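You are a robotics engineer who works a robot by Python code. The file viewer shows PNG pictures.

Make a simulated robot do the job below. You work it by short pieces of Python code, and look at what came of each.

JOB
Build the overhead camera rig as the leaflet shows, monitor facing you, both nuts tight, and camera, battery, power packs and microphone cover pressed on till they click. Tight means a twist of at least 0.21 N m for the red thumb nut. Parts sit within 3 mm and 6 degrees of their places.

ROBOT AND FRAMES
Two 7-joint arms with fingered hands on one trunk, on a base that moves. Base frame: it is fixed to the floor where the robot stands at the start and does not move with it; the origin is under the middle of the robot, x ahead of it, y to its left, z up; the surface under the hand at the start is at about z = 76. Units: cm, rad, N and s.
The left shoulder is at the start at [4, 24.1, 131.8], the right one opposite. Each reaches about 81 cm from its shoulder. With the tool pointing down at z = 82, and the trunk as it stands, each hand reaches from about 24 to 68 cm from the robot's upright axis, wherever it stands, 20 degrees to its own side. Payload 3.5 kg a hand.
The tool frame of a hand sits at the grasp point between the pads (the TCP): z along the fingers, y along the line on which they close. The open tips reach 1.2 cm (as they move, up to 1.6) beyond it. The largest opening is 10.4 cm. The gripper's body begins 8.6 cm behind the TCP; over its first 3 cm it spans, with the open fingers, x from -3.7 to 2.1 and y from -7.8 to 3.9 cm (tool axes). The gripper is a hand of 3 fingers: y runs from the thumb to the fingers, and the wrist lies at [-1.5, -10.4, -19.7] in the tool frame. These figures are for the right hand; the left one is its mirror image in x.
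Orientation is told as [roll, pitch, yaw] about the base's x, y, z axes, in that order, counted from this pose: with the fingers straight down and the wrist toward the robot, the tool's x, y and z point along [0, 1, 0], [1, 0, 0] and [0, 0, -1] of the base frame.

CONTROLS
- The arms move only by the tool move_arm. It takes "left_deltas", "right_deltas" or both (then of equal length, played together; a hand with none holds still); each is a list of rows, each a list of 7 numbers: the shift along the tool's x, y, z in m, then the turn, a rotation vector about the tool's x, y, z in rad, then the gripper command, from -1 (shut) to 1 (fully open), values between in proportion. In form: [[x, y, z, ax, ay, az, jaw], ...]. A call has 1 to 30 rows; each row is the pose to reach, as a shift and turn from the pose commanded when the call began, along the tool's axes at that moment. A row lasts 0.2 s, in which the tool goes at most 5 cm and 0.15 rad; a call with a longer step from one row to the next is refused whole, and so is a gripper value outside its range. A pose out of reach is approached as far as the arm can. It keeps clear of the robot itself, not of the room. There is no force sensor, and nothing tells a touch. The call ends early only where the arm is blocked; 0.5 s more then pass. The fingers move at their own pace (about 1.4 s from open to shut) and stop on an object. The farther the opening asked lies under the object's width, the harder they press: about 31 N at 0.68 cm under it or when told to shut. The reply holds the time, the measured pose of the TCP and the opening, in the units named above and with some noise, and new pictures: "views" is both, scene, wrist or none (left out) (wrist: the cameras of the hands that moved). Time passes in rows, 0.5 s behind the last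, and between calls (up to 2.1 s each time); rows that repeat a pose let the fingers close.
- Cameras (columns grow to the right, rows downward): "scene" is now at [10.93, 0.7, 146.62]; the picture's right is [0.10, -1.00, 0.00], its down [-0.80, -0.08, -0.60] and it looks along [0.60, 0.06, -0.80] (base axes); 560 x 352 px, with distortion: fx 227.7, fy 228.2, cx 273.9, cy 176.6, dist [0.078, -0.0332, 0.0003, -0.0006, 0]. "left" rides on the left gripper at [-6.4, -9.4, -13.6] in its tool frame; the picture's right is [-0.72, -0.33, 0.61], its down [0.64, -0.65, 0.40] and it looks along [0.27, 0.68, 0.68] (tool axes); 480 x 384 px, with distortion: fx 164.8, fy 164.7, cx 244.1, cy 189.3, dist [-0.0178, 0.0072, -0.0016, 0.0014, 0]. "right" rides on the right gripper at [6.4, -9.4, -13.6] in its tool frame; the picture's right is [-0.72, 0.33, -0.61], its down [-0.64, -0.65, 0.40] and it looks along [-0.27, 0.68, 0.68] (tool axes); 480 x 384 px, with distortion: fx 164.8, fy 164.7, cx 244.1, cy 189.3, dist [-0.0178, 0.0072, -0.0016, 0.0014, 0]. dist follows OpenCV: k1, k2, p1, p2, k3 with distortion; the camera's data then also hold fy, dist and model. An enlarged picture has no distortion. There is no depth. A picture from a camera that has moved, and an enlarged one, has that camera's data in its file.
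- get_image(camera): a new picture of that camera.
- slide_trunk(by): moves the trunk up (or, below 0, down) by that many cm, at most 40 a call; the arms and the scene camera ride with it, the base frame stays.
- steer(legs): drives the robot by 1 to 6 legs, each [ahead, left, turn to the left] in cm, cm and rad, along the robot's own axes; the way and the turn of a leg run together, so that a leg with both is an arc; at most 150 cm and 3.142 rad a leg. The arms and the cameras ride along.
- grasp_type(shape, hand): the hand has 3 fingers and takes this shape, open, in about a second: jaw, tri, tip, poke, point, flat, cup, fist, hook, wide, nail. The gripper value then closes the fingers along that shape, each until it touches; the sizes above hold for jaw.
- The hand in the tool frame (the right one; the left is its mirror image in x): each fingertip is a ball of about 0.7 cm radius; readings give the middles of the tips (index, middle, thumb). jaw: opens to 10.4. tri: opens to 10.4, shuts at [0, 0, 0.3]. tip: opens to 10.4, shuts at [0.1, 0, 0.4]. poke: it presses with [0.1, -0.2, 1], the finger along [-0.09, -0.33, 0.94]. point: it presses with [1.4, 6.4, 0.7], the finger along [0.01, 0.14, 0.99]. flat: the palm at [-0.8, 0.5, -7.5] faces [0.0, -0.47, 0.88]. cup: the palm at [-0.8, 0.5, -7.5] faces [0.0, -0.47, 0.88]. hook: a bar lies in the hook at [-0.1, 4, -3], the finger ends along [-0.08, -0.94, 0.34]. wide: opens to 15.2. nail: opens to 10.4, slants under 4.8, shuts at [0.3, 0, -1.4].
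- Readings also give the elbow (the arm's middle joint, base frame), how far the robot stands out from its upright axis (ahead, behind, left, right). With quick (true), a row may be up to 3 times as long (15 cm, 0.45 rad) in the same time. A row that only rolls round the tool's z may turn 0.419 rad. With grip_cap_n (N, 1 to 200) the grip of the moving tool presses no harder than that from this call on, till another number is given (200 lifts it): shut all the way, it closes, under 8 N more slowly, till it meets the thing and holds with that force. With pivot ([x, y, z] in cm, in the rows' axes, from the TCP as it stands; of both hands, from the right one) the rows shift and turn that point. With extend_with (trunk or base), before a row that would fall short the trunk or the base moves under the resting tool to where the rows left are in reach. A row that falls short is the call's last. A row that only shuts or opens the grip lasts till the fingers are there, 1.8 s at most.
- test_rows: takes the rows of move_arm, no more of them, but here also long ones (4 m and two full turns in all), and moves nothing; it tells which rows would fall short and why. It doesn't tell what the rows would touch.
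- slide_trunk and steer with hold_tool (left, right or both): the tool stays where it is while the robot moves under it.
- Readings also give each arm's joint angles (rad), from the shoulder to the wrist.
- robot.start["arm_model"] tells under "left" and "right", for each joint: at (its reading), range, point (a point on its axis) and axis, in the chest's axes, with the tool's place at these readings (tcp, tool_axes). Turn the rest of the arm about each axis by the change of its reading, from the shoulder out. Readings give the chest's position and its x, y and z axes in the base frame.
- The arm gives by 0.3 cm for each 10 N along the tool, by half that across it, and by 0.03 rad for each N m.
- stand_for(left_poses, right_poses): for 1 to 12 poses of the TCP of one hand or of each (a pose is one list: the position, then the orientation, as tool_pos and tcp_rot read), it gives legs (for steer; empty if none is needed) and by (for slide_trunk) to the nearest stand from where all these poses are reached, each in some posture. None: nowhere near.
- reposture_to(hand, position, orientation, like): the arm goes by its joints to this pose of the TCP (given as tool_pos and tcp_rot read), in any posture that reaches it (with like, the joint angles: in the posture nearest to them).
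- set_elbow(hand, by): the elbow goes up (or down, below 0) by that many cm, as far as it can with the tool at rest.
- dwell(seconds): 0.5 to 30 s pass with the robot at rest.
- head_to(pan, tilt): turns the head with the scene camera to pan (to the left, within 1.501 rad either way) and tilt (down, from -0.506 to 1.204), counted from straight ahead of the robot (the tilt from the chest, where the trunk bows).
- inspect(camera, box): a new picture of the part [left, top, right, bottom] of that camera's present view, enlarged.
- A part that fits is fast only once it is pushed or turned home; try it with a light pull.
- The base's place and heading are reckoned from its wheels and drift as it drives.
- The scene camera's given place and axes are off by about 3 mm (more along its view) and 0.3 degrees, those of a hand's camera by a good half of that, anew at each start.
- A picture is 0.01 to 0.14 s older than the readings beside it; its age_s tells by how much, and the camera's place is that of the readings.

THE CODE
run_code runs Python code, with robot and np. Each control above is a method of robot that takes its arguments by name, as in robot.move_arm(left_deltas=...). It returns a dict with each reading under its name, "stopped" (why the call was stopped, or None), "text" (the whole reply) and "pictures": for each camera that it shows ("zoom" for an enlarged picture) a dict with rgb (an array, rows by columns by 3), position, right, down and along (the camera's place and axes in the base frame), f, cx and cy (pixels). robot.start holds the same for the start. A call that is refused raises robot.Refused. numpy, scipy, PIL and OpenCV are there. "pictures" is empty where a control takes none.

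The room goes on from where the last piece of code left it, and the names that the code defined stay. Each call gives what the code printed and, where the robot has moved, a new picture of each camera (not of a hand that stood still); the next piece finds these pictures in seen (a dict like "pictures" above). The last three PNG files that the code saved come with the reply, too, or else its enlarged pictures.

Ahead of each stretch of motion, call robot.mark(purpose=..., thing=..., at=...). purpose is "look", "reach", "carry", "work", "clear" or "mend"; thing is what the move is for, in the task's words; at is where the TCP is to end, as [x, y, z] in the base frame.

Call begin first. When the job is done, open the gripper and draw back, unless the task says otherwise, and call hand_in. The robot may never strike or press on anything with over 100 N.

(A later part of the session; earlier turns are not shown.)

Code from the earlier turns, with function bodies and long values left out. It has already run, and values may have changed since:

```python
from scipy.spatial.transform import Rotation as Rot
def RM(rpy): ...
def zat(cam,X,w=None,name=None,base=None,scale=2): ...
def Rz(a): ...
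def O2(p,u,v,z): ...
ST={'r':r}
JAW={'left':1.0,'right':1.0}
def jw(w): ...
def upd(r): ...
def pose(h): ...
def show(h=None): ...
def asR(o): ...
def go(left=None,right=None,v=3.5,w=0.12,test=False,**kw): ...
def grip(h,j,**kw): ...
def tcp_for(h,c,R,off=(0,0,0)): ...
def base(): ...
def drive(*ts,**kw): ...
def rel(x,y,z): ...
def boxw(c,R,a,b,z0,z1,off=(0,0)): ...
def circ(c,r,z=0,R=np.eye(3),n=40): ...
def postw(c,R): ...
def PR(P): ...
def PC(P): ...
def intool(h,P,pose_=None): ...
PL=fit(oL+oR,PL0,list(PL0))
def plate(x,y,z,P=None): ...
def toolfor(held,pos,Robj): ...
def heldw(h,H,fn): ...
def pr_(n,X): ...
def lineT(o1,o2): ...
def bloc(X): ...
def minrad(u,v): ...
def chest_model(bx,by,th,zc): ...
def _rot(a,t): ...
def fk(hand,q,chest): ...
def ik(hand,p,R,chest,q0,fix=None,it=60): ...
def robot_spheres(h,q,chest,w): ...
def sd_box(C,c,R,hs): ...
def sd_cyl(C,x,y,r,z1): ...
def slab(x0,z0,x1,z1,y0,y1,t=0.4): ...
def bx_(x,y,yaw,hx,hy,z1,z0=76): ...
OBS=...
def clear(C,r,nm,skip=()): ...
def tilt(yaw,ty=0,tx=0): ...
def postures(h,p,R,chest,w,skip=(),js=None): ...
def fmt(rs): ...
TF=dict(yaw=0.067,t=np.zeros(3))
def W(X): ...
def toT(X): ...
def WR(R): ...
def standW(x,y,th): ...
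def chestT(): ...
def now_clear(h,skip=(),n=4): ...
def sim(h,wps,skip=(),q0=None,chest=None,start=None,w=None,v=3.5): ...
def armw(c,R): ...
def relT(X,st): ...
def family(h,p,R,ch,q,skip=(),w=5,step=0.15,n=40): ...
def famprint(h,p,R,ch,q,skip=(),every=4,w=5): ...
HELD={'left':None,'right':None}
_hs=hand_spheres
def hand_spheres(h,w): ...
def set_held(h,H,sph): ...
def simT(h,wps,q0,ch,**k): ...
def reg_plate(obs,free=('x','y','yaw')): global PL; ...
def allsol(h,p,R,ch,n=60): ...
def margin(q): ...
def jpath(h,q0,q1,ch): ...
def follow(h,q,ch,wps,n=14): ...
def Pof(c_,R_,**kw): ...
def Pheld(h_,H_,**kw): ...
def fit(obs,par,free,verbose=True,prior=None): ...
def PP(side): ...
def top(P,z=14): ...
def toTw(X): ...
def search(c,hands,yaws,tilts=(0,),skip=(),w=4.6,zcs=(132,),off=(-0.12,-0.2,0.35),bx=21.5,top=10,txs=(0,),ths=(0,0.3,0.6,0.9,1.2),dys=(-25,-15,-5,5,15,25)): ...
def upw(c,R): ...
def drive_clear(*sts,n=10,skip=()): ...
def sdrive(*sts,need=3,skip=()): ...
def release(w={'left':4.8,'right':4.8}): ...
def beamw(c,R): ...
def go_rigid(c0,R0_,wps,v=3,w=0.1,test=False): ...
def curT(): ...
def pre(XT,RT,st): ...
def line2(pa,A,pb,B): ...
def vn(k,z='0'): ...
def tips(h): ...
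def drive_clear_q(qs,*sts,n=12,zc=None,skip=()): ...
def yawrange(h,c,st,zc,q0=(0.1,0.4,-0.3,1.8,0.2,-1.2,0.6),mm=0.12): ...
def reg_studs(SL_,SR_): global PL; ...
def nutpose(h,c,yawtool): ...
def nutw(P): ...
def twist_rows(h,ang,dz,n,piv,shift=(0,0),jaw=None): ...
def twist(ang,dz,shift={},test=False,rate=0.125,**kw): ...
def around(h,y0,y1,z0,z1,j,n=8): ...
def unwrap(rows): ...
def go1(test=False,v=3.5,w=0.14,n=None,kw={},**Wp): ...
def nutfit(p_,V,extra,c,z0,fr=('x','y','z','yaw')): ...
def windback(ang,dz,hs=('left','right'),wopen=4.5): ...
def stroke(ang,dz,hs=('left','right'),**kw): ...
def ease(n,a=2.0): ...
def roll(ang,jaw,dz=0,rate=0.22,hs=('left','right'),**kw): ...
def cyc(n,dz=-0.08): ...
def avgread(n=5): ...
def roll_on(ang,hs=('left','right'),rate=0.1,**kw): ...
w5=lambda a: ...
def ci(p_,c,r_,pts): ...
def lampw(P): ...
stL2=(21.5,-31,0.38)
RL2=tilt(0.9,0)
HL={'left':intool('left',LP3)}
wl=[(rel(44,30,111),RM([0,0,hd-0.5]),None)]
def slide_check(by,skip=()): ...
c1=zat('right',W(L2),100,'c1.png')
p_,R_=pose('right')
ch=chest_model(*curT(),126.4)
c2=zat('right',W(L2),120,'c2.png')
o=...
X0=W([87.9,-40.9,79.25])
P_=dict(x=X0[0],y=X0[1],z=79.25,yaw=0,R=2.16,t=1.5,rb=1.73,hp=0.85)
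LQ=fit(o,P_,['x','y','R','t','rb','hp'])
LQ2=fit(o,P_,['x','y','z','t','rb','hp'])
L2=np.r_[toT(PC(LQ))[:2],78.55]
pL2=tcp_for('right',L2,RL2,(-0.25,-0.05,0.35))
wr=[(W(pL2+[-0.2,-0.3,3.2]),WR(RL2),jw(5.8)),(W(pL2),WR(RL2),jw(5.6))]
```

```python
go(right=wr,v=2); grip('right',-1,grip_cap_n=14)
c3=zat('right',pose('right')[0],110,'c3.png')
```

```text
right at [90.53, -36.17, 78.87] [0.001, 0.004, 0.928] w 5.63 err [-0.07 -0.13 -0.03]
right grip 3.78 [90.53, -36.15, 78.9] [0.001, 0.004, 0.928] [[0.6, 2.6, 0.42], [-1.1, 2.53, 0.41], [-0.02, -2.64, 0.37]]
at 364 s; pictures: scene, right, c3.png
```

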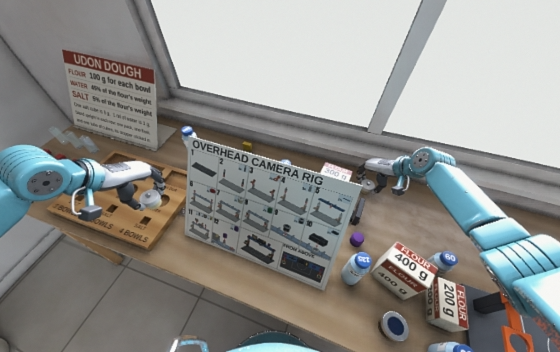

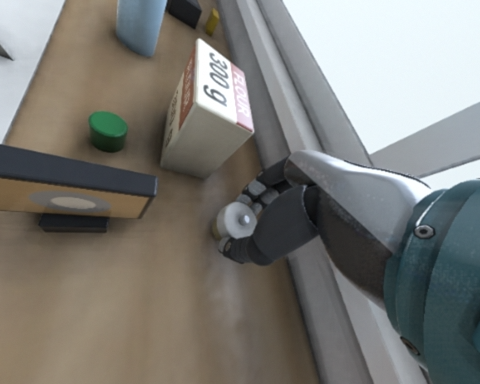

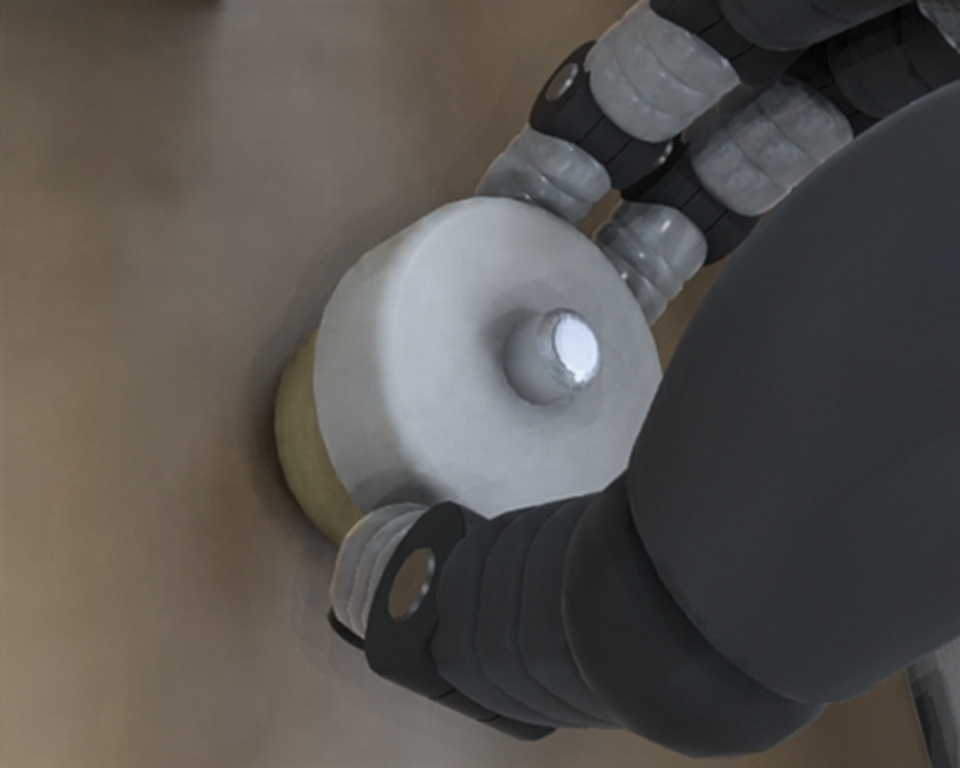

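```python
o3=ci(c3,'0,0,0','R',[(480,197),(545,207),(600,250),(640,305),(660,360),(384,330),(392,420)])+ci(c3,'0,0,-t','R',[(345,275),(318,335),(314,390),(325,450),(350,498)])+ci(c3,'0,0,76.15-z','rb',[(300,350),(277,400),(278,455),(298,505),(330,537)])+[(c3,'0,0,hp',575,348)]
LQ3=fit(o3,dict(LQ,R=2.16),['x','y','z','t','rb','hp']); HL['right']=intool('right',LQ3)
robot.mark(purpose='carry',thing='lamps',at=plate(-8.5,-18.5,11).round(1).tolist())
OBS.pop('lamp2'); HELD['right']=np.array([[-0.27,0.1,0.4,2.2],[-0.27,0.1,1.4,1.8]])
pr0,Rr0=pose('right')
go(right=[(pr0+[0,0,3],None,None),(pr0+[-2,-3,10],None,None)],v=2.5)
r=upd(robot.slide_trunk(by=13)); show()
drive_clear((16,-87.4,0)); drive_clear((16.5,-55,0.15),(16,-87.4,0))
```

```text
x=90.815(0.048) y=-36.155(0.022) z=79.492(0.059) t=1.454(0.043) rb=1.651(0.043) hp=0.812(0.048) | rms 0.016 max 0.07@5
right in tool: origin [-0.23  0.16 -0.59] rot vs upright [ 0.003 -0.003 -0.928]
right at [88.65, -39.19, 88.82] [0.0, 0.003, 0.928] w 3.52 err [ 0.12 -0.04 -0.08]
left [54.21, 15.15, 106.08] [0.0, 0.005, -0.11] w 3.47 q [0.34, 1.004, -0.445, 1.951, 1.002, -1.059, 0.068] el [16.48, 20.07, 123.66]
right [88.67, -39.13, 101.63] [0.001, 0.004, 0.928] w 3.54 q [0.627, 0.653, -0.403, 1.267, 1.035, -1.103, -0.471] el [58.31, -60.2, 120.41]
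t 368.3 base [24.76, -29.27, 0.394] chest [25.85, -28.9, 139.31] out [61.4, 24.0, 56.5, 48.7]
drive clear (4.6, 'leaflet', 'hand', 'left') max base x 22.5
drive clear (6.6, 'leaflet', 'hand', 'left') max base x 22.0
at 368 s; pictures: scene, right, left
```

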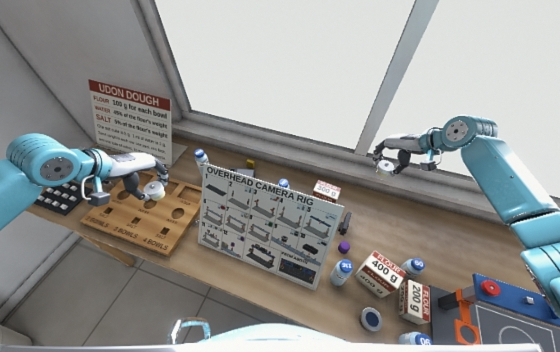

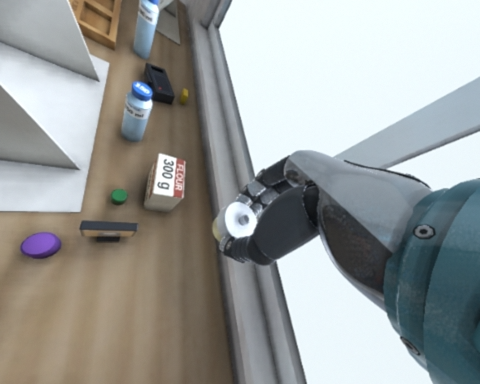

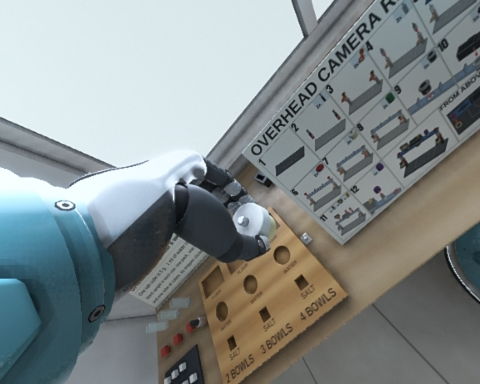

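```python
for h,sg in(('left',1),('right',-1)):
  for yaw in(0.6,0.9,1.2,1.5):
    R=tilt(-sg*yaw); p=tcp_for(h,[53.2,-87.4+18.5*sg,87.7],R,(-0.25,0,0.35)); s=_hs(h,5.6)
    c_=min(clear(p+[0,0,dz]+s[:,:3]@R.T,s[:,3],['hand']*(len(s)-3)+['cam']*3,('armL','armR'))[0] for dz in(0,3,6,10))
    q=ik(h,p,R,chest_model(16,-87.4,0,139.3),np.array([0.3,0.6,-0.4,1.7,0.8,-1.1,0]))
    print(h,yaw,c_,None if q is None else q.round(2))
sdrive((16.5,-55,0.15),(16,-87.4,0))
b1=zat('left',plate(-4,17,10),170,'b1.png'); b2=zat('right',plate(-4,-17,10),170,'b2.png')
```

```text
left 0.6 (0.7, 'beam', 'hand') [ 0.02  0.55 -0.52  1.77  0.51 -0.84 -0.07]
left 0.9 (1.3, 'beam', 'hand') [ 0.12  0.62 -0.59  1.69  0.86 -0.83 -0.48]
left 1.2 (2.3, 'beam', 'hand') [ 0.24  0.65 -0.66  1.58  1.14 -0.91 -0.88]
left 1.5 (2.9, 'beam', 'hand') [ 0.36  0.62 -0.72  1.45  1.32 -1.07 -1.23]
right 0.6 (0.7, 'beam', 'hand') [ 0.02  0.55 -0.52  1.77  0.51 -0.84 -0.07]
right 0.9 (1.3, 'beam', 'hand') [ 0.12  0.62 -0.59  1.69  0.86 -0.83 -0.48]
right 1.2 (2.3, 'beam', 'hand') [ 0.24  0.65 -0.66  1.58  1.14 -0.91 -0.88]
right 1.5 (2.9, 'beam', 'hand') [ 0.36  0.62 -0.72  1.45  1.32 -1.07 -1.23]
drive clear (6.6, 'leaflet', 'hand', 'left') max base x 22.0
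left [63.84, -53.22, 106.2] [0.001, 0.003, -0.477] w 3.47 q [0.342, 1.004, -0.445, 1.953, 1.002, -1.061, 0.07] el [30.31, -34.86, 123.47]
right [76.44, -116.19, 101.78] [0.0, 0.003, 0.561] w 3.54 q [0.628, 0.653, -0.403, 1.269, 1.035, -1.103, -0.469] el [40.59, -125.16, 120.54]
t 372.1 base [20.75, -83.82, 0.025] chest [21.42, -84.13, 139.38] out [61.4, 24.0, 56.5, 48.8]
at 372 s; pictures: scene, right, left, b1.png, b2.png
```

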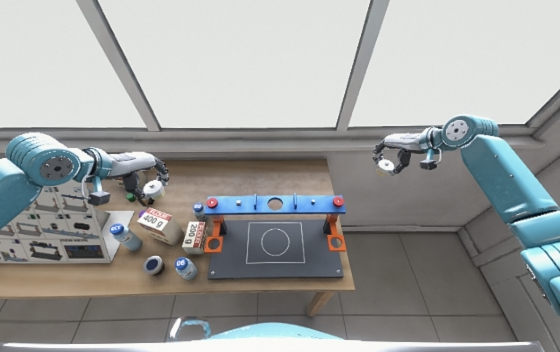

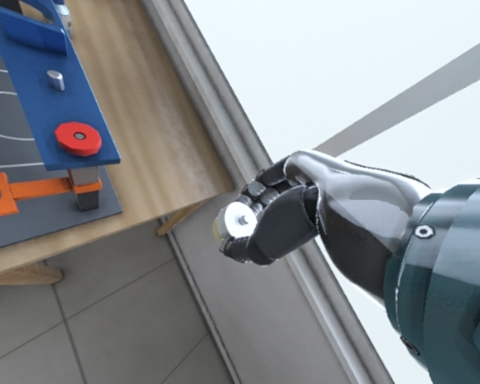

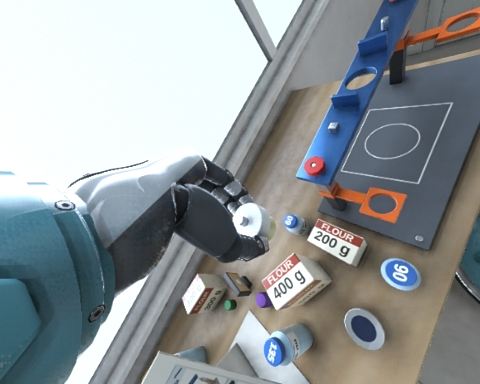

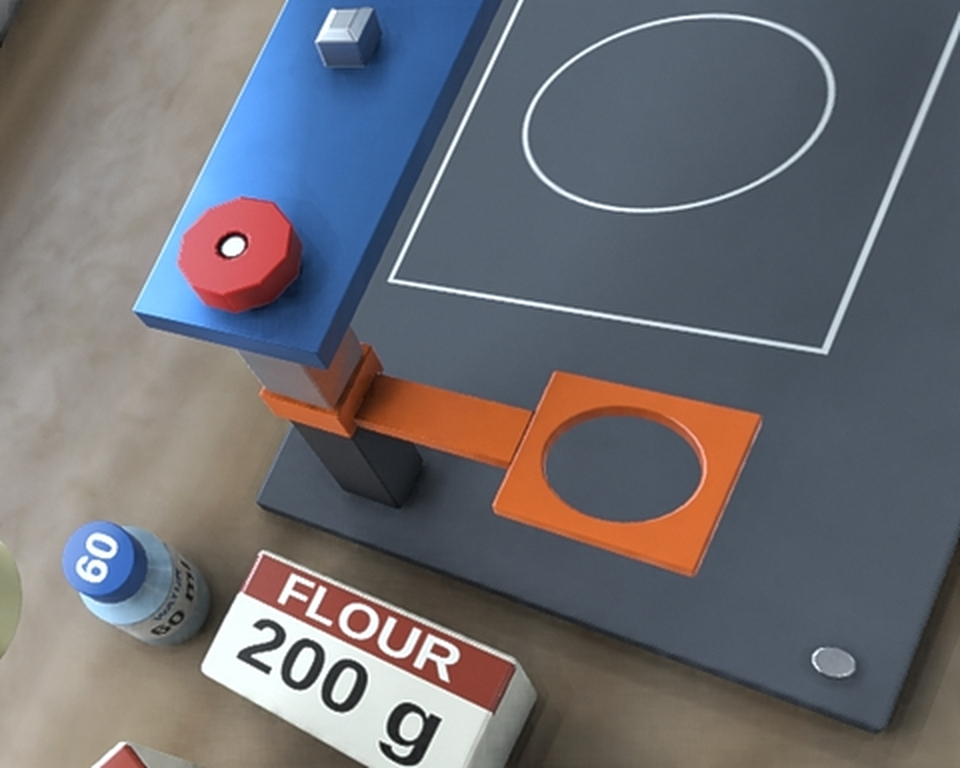

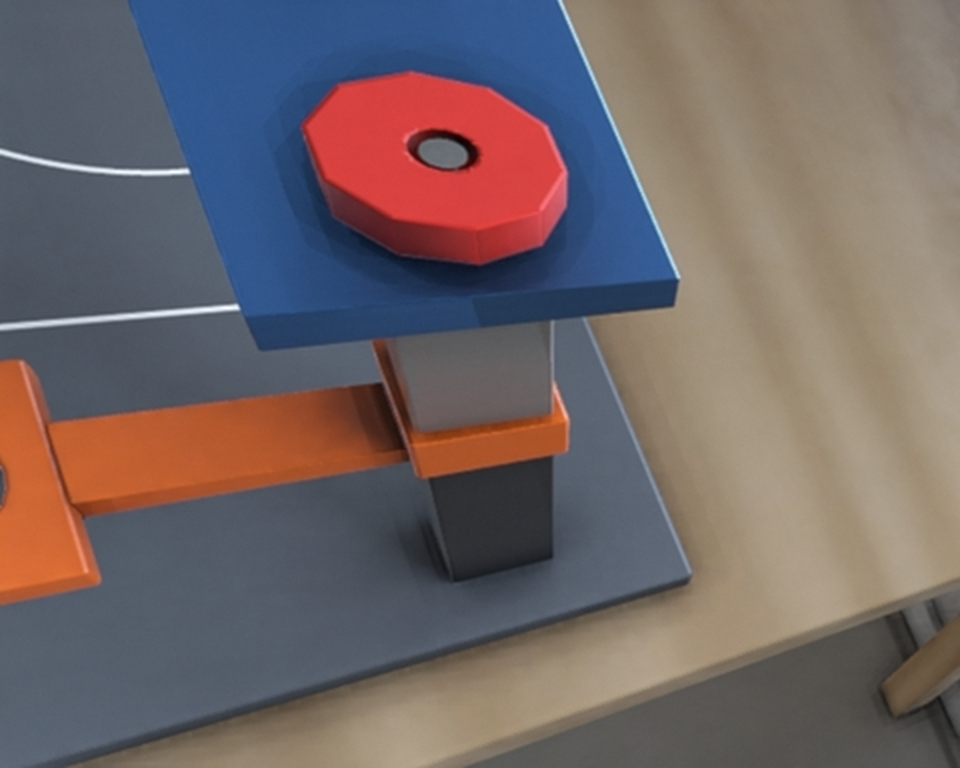

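```python
reg_studs(O2(b1,233,245,96.8),O2(b2,443,153,96.8))
RGl=O2(b1,624,463,86.9); print(RGl,plate(-8.49,18.5,9.7)); RGr=plate(-8.49,-18.5,9.7)
def place_pose(h,H,c,yawtool):
    o,Ro=H; a=Ro[:,2]; R=RM([0,0,yawtool]); ax=R@a; v=np.cross(ax,[0,0,1.]); n=np.linalg.norm(v)
    if n>1e-6: R=Rot.from_rotvec(v/n*np.arcsin(n)).as_matrix()@R
    return np.array(c,float)-R@o,R
pl,Rl=place_pose('left',HL['left'],RGl+[0,0,3.15+1.0],PL['yaw']-1.45); pr,Rr=place_pose('right',HL['right'],RGr+[0,0,3.15+1.0],PL['yaw']+1.45)
wl=[(W([52.3,-66,97]),Rl,None),(pl,Rl,None)]; wr=[(W([59,-115,101]),None,None),(W([52,-108,96]),Rr,None),(pr,Rr,None)]
wr[0]=(wr[0][0],RM([0,0,1.1]),None)
sim('left',wl,skip=('armL',)); sim('right',wr,skip=('armR',)); go(left=wl,right=wr,test=True)
```

```text
D 18.282050679713162 yaw 0.029665840021340272 [ 66.542 -83.656  96.8  ]
[ 57.404 -65.6    86.9  ] [ 57.507 -65.416  86.9  ]
sim left end q [ 0.36  0.71 -0.78  1.62  1.26 -0.96 -1.06] [(3.7, 'beam', 'hand', [53.0, -69.0, 91.0]), (4.7, 'postL', 'hand', [53.0, -69.0, 91.0]), (5.8, 'walls', 'hand', [53.0, -69.0, 91.0]), (6.4, 'b90', 'hand', [53.0, -69.0, 92.0])]
sim right end q [ 0.31  0.62 -0.6   1.54  1.25 -1.15 -1.16] [(3.3, 'beam', 'hand', [53.0, -106.0, 90.0]), (4.2, 'postR', 'hand', [53.0, -106.0, 90.0]), (5.4, 'walls', 'hand', [53.0, -106.0, 90.0]), (25.9, 'window', 'hand', [70.0, -120.0, 102.0])]
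12 rows: every row is in reach
left fingertips at the last pose, as now bent (base frame): [[56.9, -67.8, 90.1], [58.6, -67.6, 90.2], [56.8, -62.7, 90.2]]
right fingertips at the last pose, as now bent (base frame): [[57.9, -100.0, 90.1], [59.7, -100.2, 90.1], [58.1, -105.2, 90.2]]
at 372 s; pictures: scene
```

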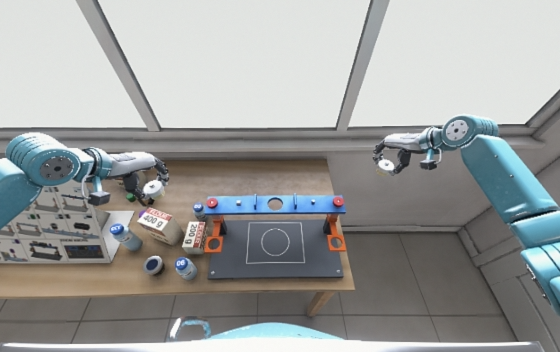

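```python
wl[-1]=(pl+[0,0,0.3],Rl,None); wr[-1]=(pr+[0,-0.15,0.3],Rr,None)
go(left=wl,right=wr,v=3)
b1=zat('left',RGl+[0,0,2],120,'b1.png'); b2=zat('right',RGr+[0,0,2],120,'b2.png')
```

```text
left at [56.95, -65.48, 90.86] [0.059, 0.002, -1.419] w 3.47 err [-0.2   0.02 -0.06]
right at [58.24, -102.61, 90.94] [0.002, 0.006, 1.473] w 3.52 err [-0.12  0.08  0.18]
at 376 s; pictures: scene, right, left, b1.png, b2.png
```

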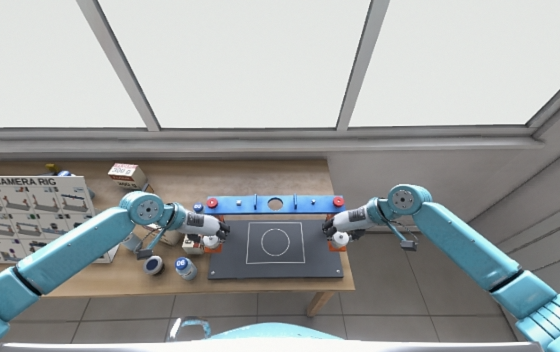

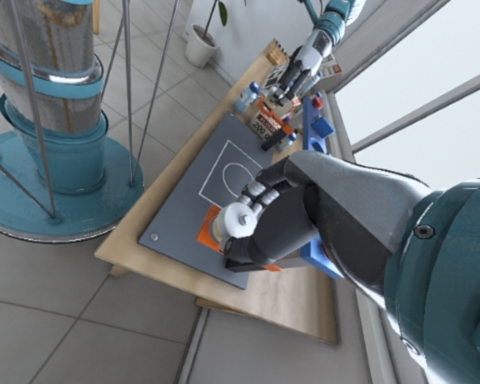

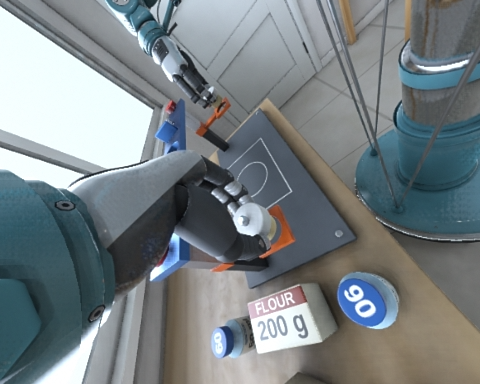

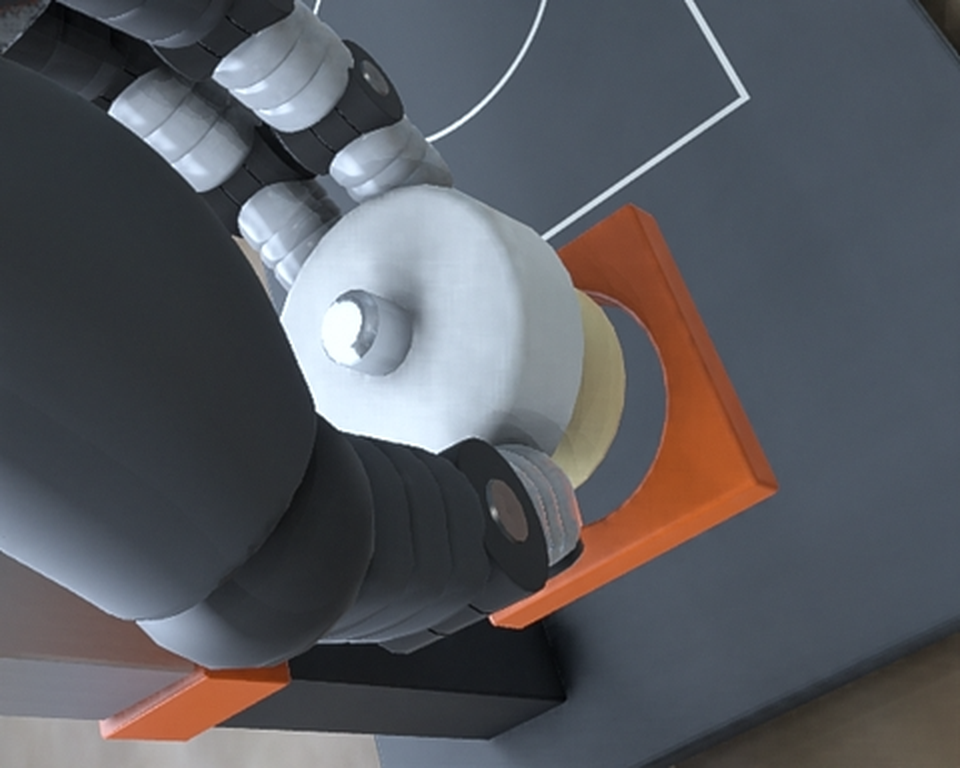

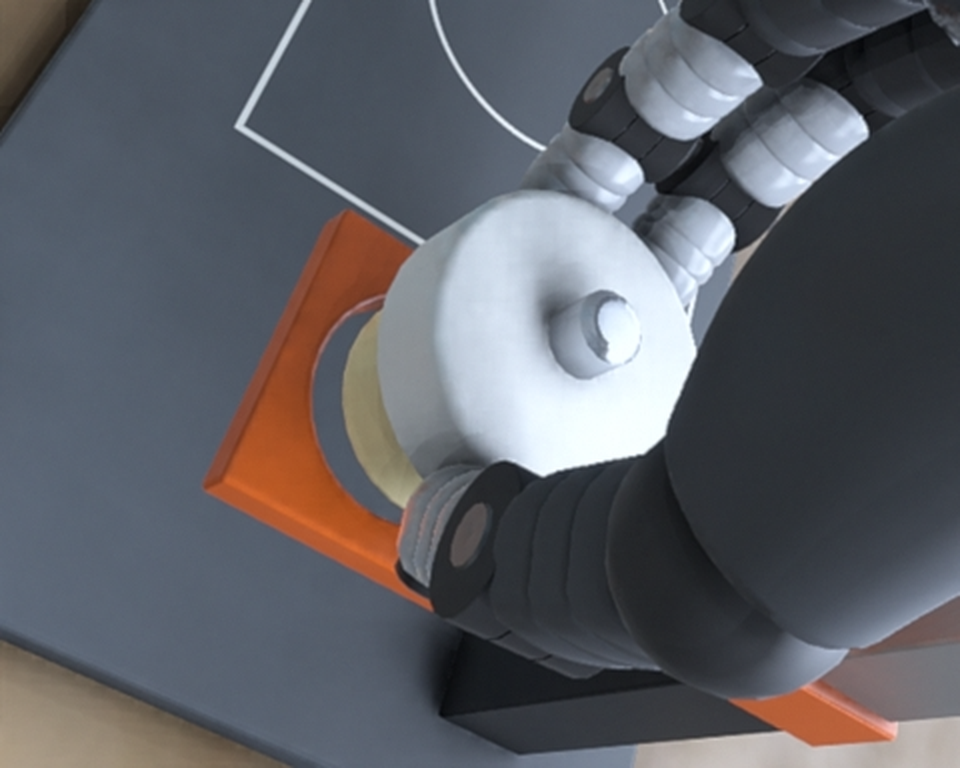

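```python
RP=dict(x=0,y=0,z=86.9,yaw=PL['yaw'],e=2.37,t=0.7,R=1.8)
ol=[(b1,'-e,-e,0',632,204),(b1,'-e,e,0',757,484),(b1,'-e,e,-t',779,487),(b1,'-e,-e,-t',653,214),(b1,'e,e,0',489,619),(b1,'e,e,-t',521,629)]+ci(b1,'0,0,0','R',[(600,294),(640,320),(662,365),(667,410),(655,460),(625,505),(590,527)])
orr=[(b2,'-e,e,0',347,209),(b2,'-e,-e,0',225,482),(b2,'-e,-e,-t',203,488),(b2,'-e,e,-t',327,222)]+ci(b2,'0,0,0','R',[(380,295),(342,315),(317,355),(310,400),(322,455),(355,500),(395,522)])
for fr in(['x','y','yaw'],['x','y','z','yaw']):
    RL_=fit(ol,dict(RP,x=RGl[0],y=RGl[1]),fr); RR_=fit(orr,dict(RP,x=RGr[0],y=RGr[1]),fr)
LAMP=dict(R=2.16,t=1.45,rb=1.72,hp=0.85,H=3.13)
ll=ci(b1,'0,0,0','R',[(282,318),(305,255),(345,212),(400,187),(445,186),(520,300),(517,380)])+ci(b1,'0,0,-t','R',[(555,252),(579,305),(584,355),(576,405),(555,452)])+ci(b1,'0,0,-H','rb',[(597,305),(620,345),(625,390),(610,445),(580,485)])+[(b1,'0,0,hp',342,326)]
lr=ci(b2,'0,0,0','R',[(530,190),(590,201),(645,243),(682,300),(695,350),(437,310),(444,395)])+ci(b2,'0,0,-t','R',[(405,262),(382,310),(377,360),(387,415),(412,467)])+ci(b2,'0,0,-H','rb',[(365,325),(345,365),(344,415),(362,463),(398,505)])+[(b2,'0,0,hp',617,329)]
for fr in(['x','y','z'],['x','y','z','rx','ry']):
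    A_=fit(ll,Pheld('left',HL['left'],**LAMP),fr); B_=fit(lr,Pheld('right',HL['right'],**LAMP),fr)
    print('bottoms',top(A_,-3.13).round(2),top(B_,-3.13).round(2))
```

```text
x=57.235(0.01) y=-65.546(0.01) yaw=0.017(0.004) | rms 0.025 max 0.05@4
x=58.657(0.011) y=-102.194(0.013) yaw=0.031(0.005) | rms 0.023 max 0.06@1
x=57.205(0.031) y=-65.518(0.029) z=86.970(0.068) yaw=0.017(0.004) | rms 0.024 max 0.06@4
x=58.603(0.034) y=-102.277(0.051) z=87.081(0.108) yaw=0.031(0.005) | rms 0.021 max 0.04@1
x=57.161(0.031) y=-65.528(0.039) z=91.232(0.062) | rms 0.019 max 0.08@6
x=58.505(0.025) y=-102.607(0.037) z=91.495(0.059) | rms 0.015 max 0.05@6
bottoms [ 57.15 -65.53  88.1 ] [  58.5  -102.61   88.36]
x=57.154(0.033) y=-65.521(0.04) z=91.240(0.063) rx=-0.004(0.01) ry=-0.001(0.008) | rms 0.018 max 0.06@6
x=58.510(0.026) y=-102.609(0.038) z=91.491(0.059) rx=0.002(0.01) ry=0.005(0.008) | rms 0.014 max 0.05@6
bottoms [ 57.16 -65.53  88.11] [  58.49 -102.6    88.36]
at 376 s; pictures: none, as the robot has not moved
```

```python
pl0,Rl0=pose('left'); pr0,Rr0=pose('right'); dl=np.array([0.07,0,0]); dr=np.array([0.14,0.38,0])
go(left=[(pl0+dl+[0,0,-0.7],None,None),(pl0+dl+[0,0,-1.75],None,None)],right=[(pr0+dr+[0,0,-0.9],None,None),(pr0+dr+[0,0,-2.0],None,None)],v=0.5)
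b1=zat('left',RGl+[0,0,1],120,'b1.png'); b2=zat('right',RGr+[0,0,1],120,'b2.png')
```

```text
left at [57.16, -65.44, 89.1] [0.059, 0.002, -1.419] w 3.54 err [ 0.14  0.04 -0.01]
right at [58.54, -102.16, 88.96] [0.003, 0.006, 1.484] w 3.54 err [0.16 0.07 0.02]
at 377 s; pictures: scene, right, left, b1.png, b2.png
```

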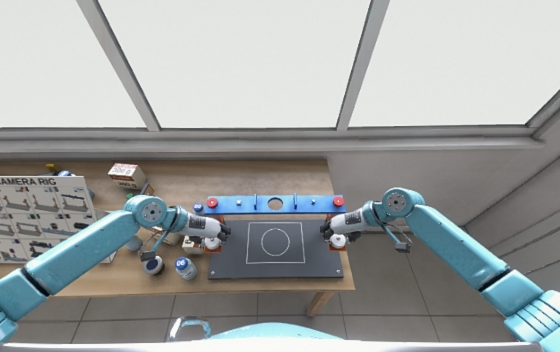

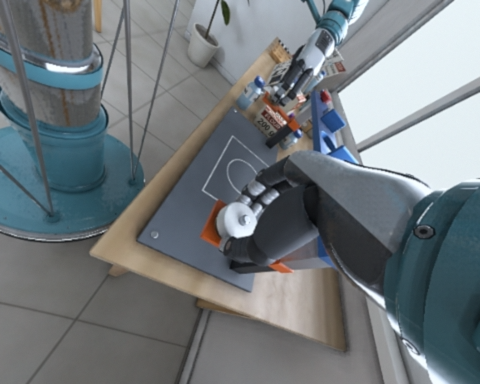

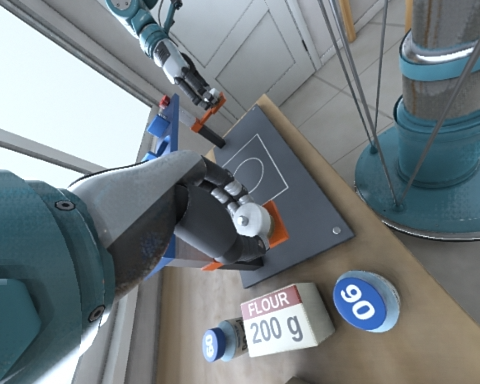

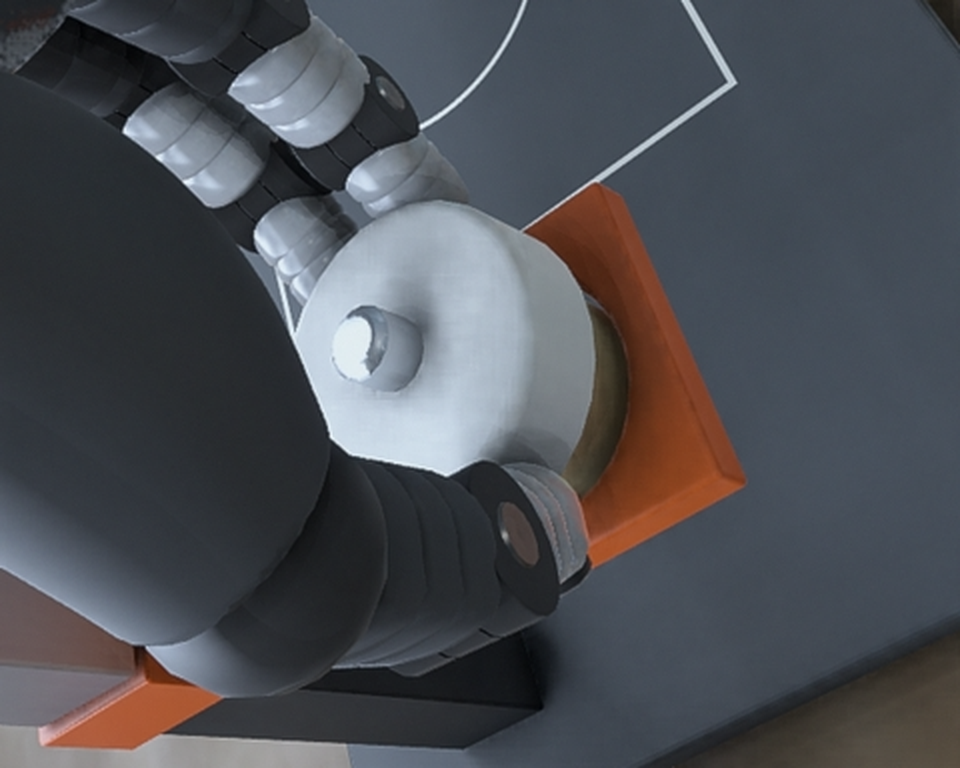

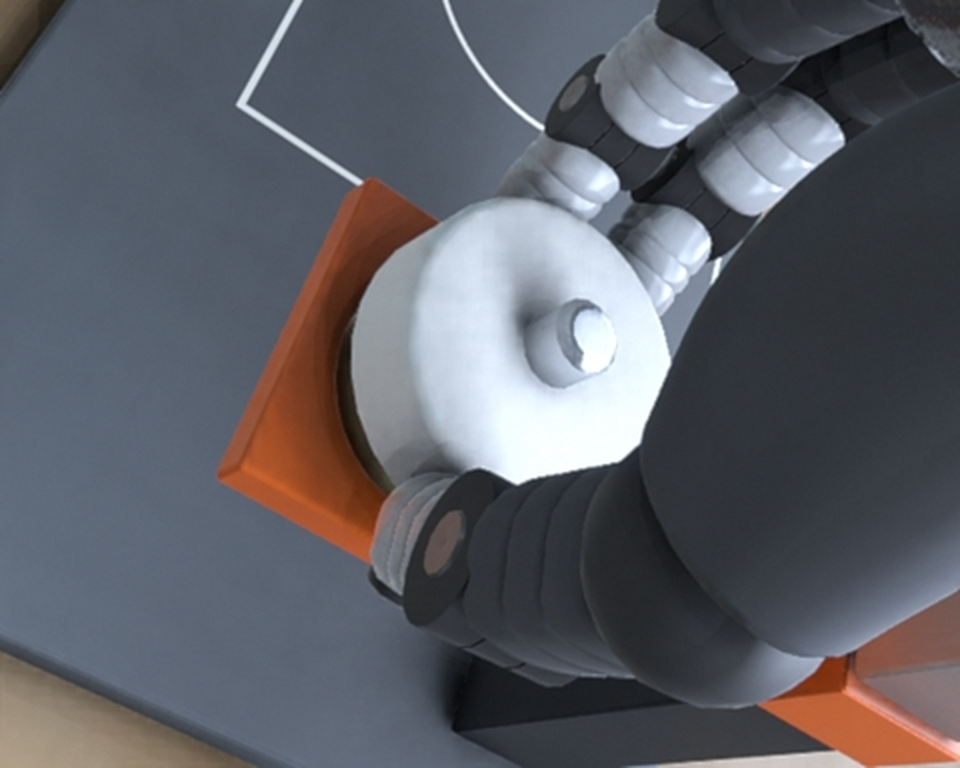

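```python
pl0,Rl0=pose('left'); pr0,Rr0=pose('right')
go(left=[(pl0+[0,0,-1.4],None,None)],right=[(pr0+[0,0,-1.25],None,None)],v=0.5)
b1=zat('left',RGl+[0,0,1],120,'b1.png'); b2=zat('right',RGr+[0,0,1],120,'b2.png'); s1=zat('scene',plate(-8,0,10),200,'s1.png')
```

```text
left at [57.14, -65.5, 87.76] [0.061, -0.001, -1.416] w 3.59 err [-0.02 -0.06  0.06]
right at [58.34, -102.17, 87.89] [-0.001, 0.0, 1.483] w 3.58 err [-0.2  -0.01  0.18]
at 379 s; pictures: scene, right, left, b1.png, b2.png, s1.png
```

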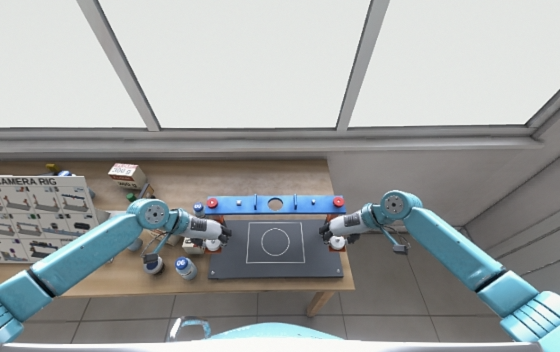

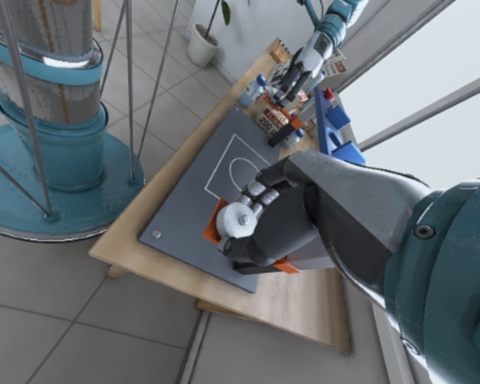

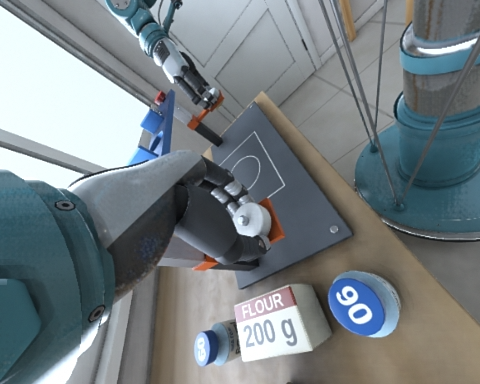

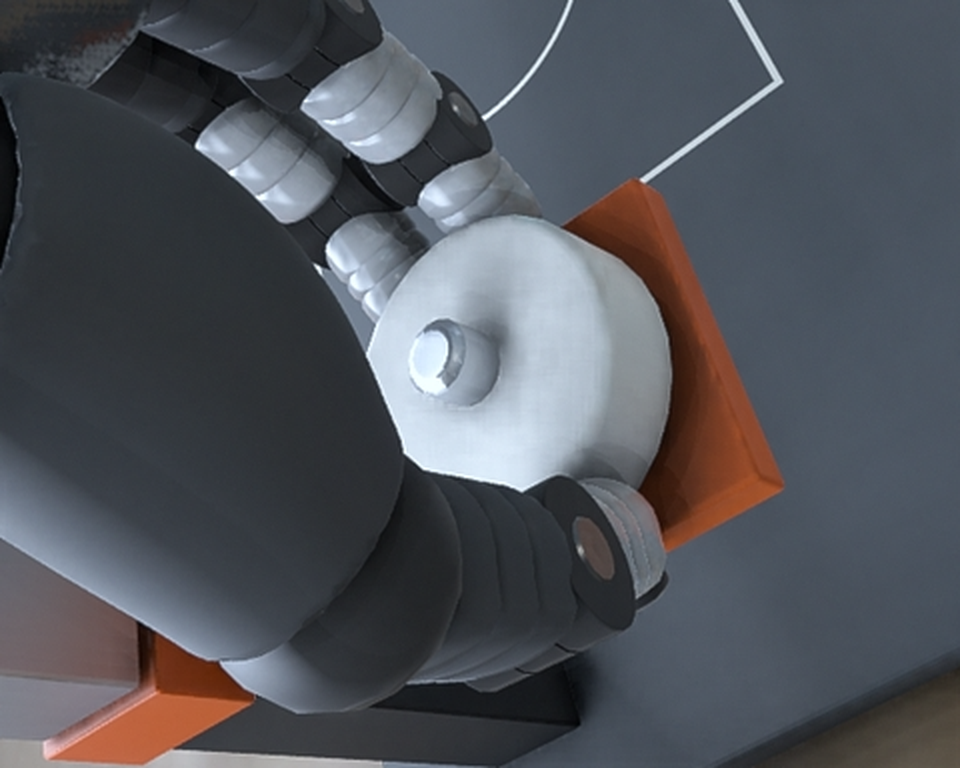

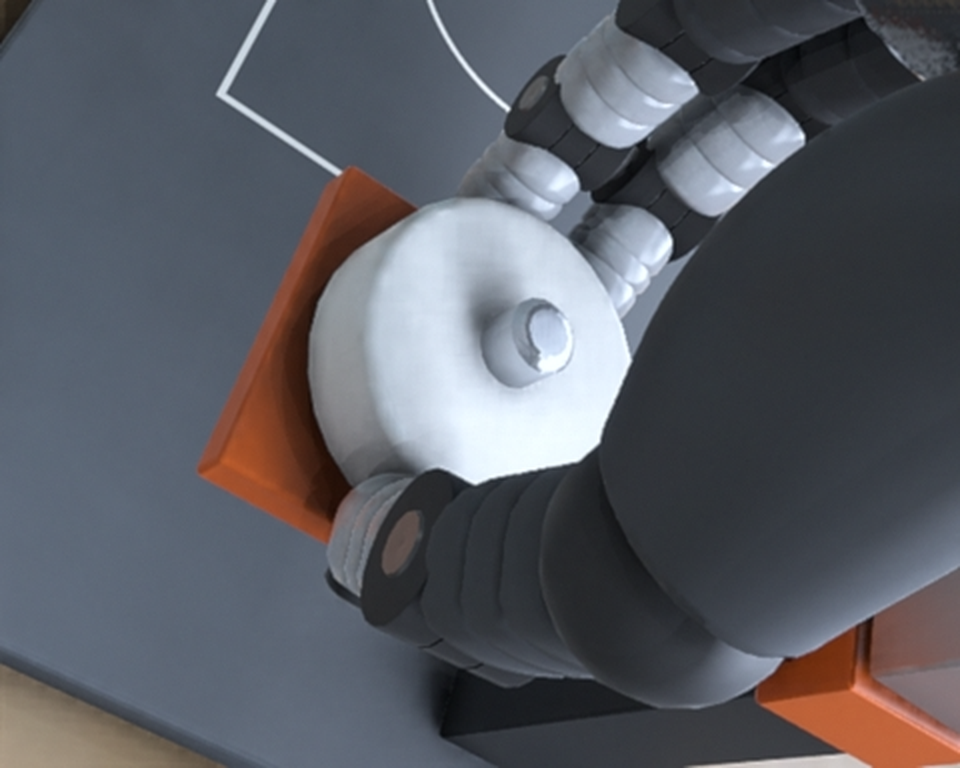

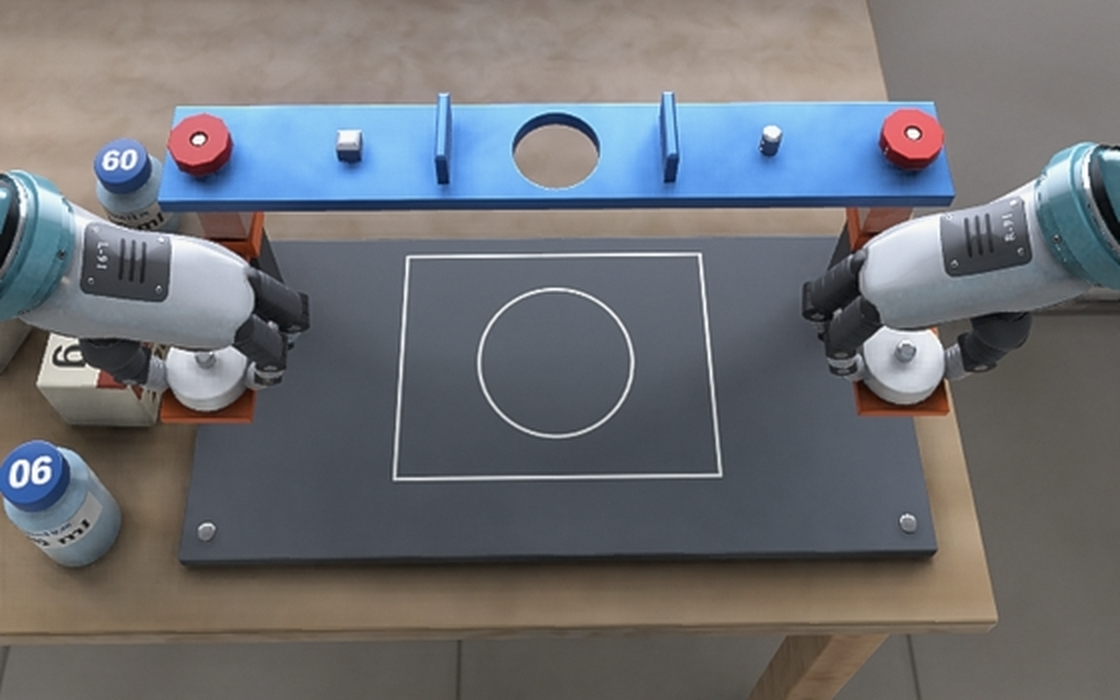

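```python
HELD['left']=HELD['right']=None
OBS['lampL']=('cyl',53.2,-68.9,2.2,89.2); OBS['lampR']=('cyl',53.2,-105.9,2.2,89.2)
K1=np.array([76.4,-31.3,77.8]); K2=np.array([79.3,-5.6,77.8])
search(K1,['right'],[0.4,0.8,1.2,1.57,1.9],tilts=(0,0.15),skip=('pack1',),zcs=(128,136),w=4.0,ths=(0.3,0.6,0.9),dys=(-25,-15,-5,5))
print()
search(K2,['left'],[-1.2,-1.57,-1.9,-2.3],tilts=(0,-0.15),skip=('pack2',),zcs=(128,136),w=4.0,ths=(0.3,0.6,0.9,1.2),dys=(-15,-5,5,15,25))
```

```text
right 0.4 0 0 hand hits (-2.1, 'leaflet', 'cam')
right 0.4 0.15 0 hand hits (-2.4, 'leaflet', 'cam')
right 0.8 0 0 hand hits (-2.1, 'leaflet', 'cam')
right 0.8 0.15 0 hand hits (-1.2, 'leaflet', 'cam')
right 1.2 0 0 hand (0.8, 'mon', 'hand')
      ((4.7, 'leaflet', 'wrist'), (21.5, -6, 0.6, 128), [-0.25, 1.21, -0.3, 1.31, 2.22, -0.58, -1.46])
      ((4.1, 'leaflet', 'wrist'), (21.5, -13, 0.3, 128), [0.39, 0.61, -0.3, 1.19, 1.25, -1.04, -1.09])
right 1.2 0.15 0 hand hits (0.2, 'fl300', 'hand')
right 1.57 0 0 hand (0.5, 'mon', 'hand')
      ((6.7, 'leaflet', 'fore'), (21.5, -33, 0.3, 128), [0.71, 0.13, -0.3, 0.8, 0.91, -1.18, -1.33])
      ((6.1, 'leaflet', 'fore'), (21.5, -23, 0.3, 128), [0.6, 0.35, -0.3, 0.96, 1.09, -1.26, -1.39])
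right 1.57 0.15 0 hand (0.6, 'mon', 'hand')
      ((8.0, 'postL', 'elbow'), (21.5, -36, 0.6, 128), [0.53, 0.45, -0.3, 1.03, 1.18, -1.2, -1.09])
      ((8.8, 'leaflet', 'fore'), (21.5, -26, 0.6, 128), [0.36, 0.68, -0.3, 1.14, 1.42, -1.18, -1.19])
right 1.9 0 0 hand (0.7, 'mon', 'hand')
      ((8.7, 'fl400', 'fore'), (21.5, -36, 0.6, 128), [0.55, 0.43, -0.3, 1.01, 1.16, -1.29, -1.43])
      ((8.1, 'leaflet', 'fore'), (21.5, -26, 0.6, 128), [0.39, 0.67, -0.3, 1.14, 1.39, -1.27, -1.52])
right 1.9 0.15 0 hand hits (0.1, 'fl300', 'hand')

left -1.2 0 0 hand hits (-0.8, 'leaflet', 'cam')
left -1.2 -0.15 0 hand (1.4, 'leaflet', 'cam')
      ((6.1, 'leaflet', 'fore'), (21.5, 1, -1.2, 128), [-0.65, 1.4, -0.3, 1.54, 0.63, 0.15, 0.86])
      ((5.9, 'leaflet', 'fore'), (21.5, 11, -1.2, 128), [-0.2, 1.13, -0.3, 1.48, 1.38, -0.34, -0.12])
left -1.57 0 0 hand (1.5, 'b150', 'hand')
      ((4.7, 'leaflet', 'fore'), (21.5, -9, -1.2, 136), [-0.53, 1.06, -0.3, 1.08, -0.3, 0.52, 1.06])
      ((6.7, 'leaflet', 'fore'), (21.5, 1, -1.2, 128), [-0.6, 1.39, -0.3, 1.51, -0.06, 0.23, 1.16])
left -1.57 -0.15 0 hand (1.6, 'b150', 'hand')
      ((4.6, 'leaflet', 'fore'), (21.5, 4, -0.9, 128), [0.32, 0.76, -0.3, 1.14, 1.47, -0.99, -0.99])
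      ((7.9, 'b180', 'wrist'), (21.5, -9, -1.2, 128), [-0.87, 1.44, -0.3, 1.3, 0.35, 0.63, 0.86])
left -1.9 0 0 hand (1.4, 'b150', 'hand')
      ((8.9, 'b180', 'wrist'), (21.5, -9, -1.2, 128), [-0.87, 1.47, -0.3, 1.32, 0.23, 0.66, 0.63])
      ((5.8, 'leaflet', 'fore'), (21.5, -9, -1.2, 136), [-0.37, 1.01, -0.3, 0.89, -0.62, 0.82, 1.01])
left -1.9 -0.15 0 hand (1.4, 'b150', 'hand')
      ((8.3, 'window', 'wrist'), (21.5, -19, -1.2, 128), [-0.83, 1.3, -0.3, 0.96, -0.05, 1.03, 0.79])
      ((8.8, 'window', 'wrist'), (21.5, -9, -1.2, 128), [-0.64, 1.34, -0.3, 1.15, -0.25, 0.84, 1.06])
left -2.3 0 0 hand (1.8, 'cam', 'hand')
      ((8.1, 'window', 'wrist'), (21.5, -19, -1.2, 128), [-0.82, 1.33, -0.3, 1.0, -0.18, 1.06, 0.48])
      ((8.7, 'window', 'wrist'), (21.5, -9, -1.2, 128), [-0.59, 1.35, -0.3, 1.16, -0.43, 0.92, 0.8])
left -2.3 -0.15 0 hand (1.3, 'b150', 'hand')
      ((5.3, 'leaflet', 'elbow'), (21.5, 1, -1.2, 128), [0.01, 1.08, -0.3, 1.0, 2.01, -1.23, -1.8])
      ((6.1, 'window', 'wrist'), (21.5, -19, -1.2, 128), [-0.36, 1.35, -0.8, 0.86, -0.2, 1.18, 0.61])
at 379 s; pictures: none, as the robot has not moved
```

```python
stK1=(21.5,-28,0.6); RK1=tilt(1.6,0.06)
pr,Rr=pre([77.0,-33,105],RK1,stK1); print(toT(pr)); hd=base()[2]
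pl0,Rl0=pose('left'); pr0,Rr0=pose('right'); JAW['left']=JAW['right']=jw(5.6)
wl=[(pl0+[-0.3,0,4],None,None),(pl0+[-1.5,2,11],None,None),(rel(39,27,105),RM([0,0,hd-0.8]),jw(4.2))]
wr=[(pr0+[-0.3,0,4],None,None),(pr0+[-1,-4,11],None,None),(pr,Rr,jw(4.2))]
ql=sim('left',wl,skip=('armL','lampL')); qr=sim('right',wr,skip=('armR','lampR'))
drive_clear_q({'left':ql,'right':qr},(16,-55,0.35),stK1); drive_clear_q({'left':ql,'right':qr},stK1)
JAW['left']=JAW['right']=-1
```

```text
[  58.739 -121.91   105.   ]
sim left end q [ 0.26  1.09 -0.48  2.03  1.18 -0.97 -0.21] [(3.5, 'beam', 'hand', [53.0, -69.0, 89.0]), (3.9, 'b90', 'hand', [53.0, -69.0, 89.0]), (4.7, 'postL', 'hand', [53.0, -69.0, 89.0]), (5.5, 'walls', 'hand', [53.0, -69.0, 91.0])]
sim right end q [ 0.39  0.94 -0.3   1.56  1.5  -1.29 -0.86] [(3.0, 'beam', 'hand', [53.0, -106.0, 89.0]), (4.1, 'postR', 'hand', [53.0, -106.0, 89.0]), (5.1, 'walls', 'hand', [53.0, -106.0, 91.0]), (29.3, 'armL', 'hand', [53.0, -106.0, 89.0])]
left (9.6, 'postL', 'hand') right (6.0, 'walls', 'hand') max x 21.5
left (8.5, 'leaflet', 'hand') right (7.2, 'postR', 'hand') max x 23.6
at 379 s; pictures: none, as the robot has not moved
```

```python
robot.mark(purpose='clear',thing='lamps',at=pr.round(1).tolist())
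release({'left':5.6,'right':5.6})
l1=zat('left',RGl+[0,0,1],100); l2=zat('right',RGr+[0,0,1],100)
pl0,Rl0=pose('left'); pr0,Rr0=pose('right')
wl[0]=(pl0+[-0.3,0,4],None,None); wr[0]=(pr0+[-0.3,0,4],None,None)
go(left=wl,right=wr); show()
s1=zat('scene',plate(-8.5,18.5,11),93,'s1.png'); s2=zat('scene',plate(-8.5,-18.5,11),93,'s2.png'); b2=zat('right',plate(-8.5,-18.5,11),120,'b2.png')
```

```text
{'left': (5.62, [57.33, -65.46, 87.69]), 'right': (5.69, [58.55, -102.33, 87.56])}
left at [58.95, -55.9, 104.94] [0.003, -0.005, -0.774] w 4.27 err [-0.11 -0.01 -0.06]
right at [64.56, -118.24, 105.06] [0.067, 0.001, 1.023] w 4.24 err [-0.05 -0.    0.06]
left [58.95, -55.9, 104.94] [0.003, -0.005, -0.774] w 4.27 q [0.244, 1.098, -0.471, 2.047, 1.18, -0.955, -0.201] el [28.24, -33.45, 125.4]
right [64.56, -118.24, 105.06] [0.067, 0.001, 1.023] w 4.24 q [0.391, 0.942, -0.302, 1.564, 1.506, -1.292, -0.852] el [34.13, -131.43, 122.93]
t 383.0 base [20.75, -83.86, 0.025] chest [21.55, -84.04, 139.27] out [48.5, 24.0, 58.0, 55.0]
at 383 s; pictures: scene, right, left, s1.png, s2.png, b2.png
```

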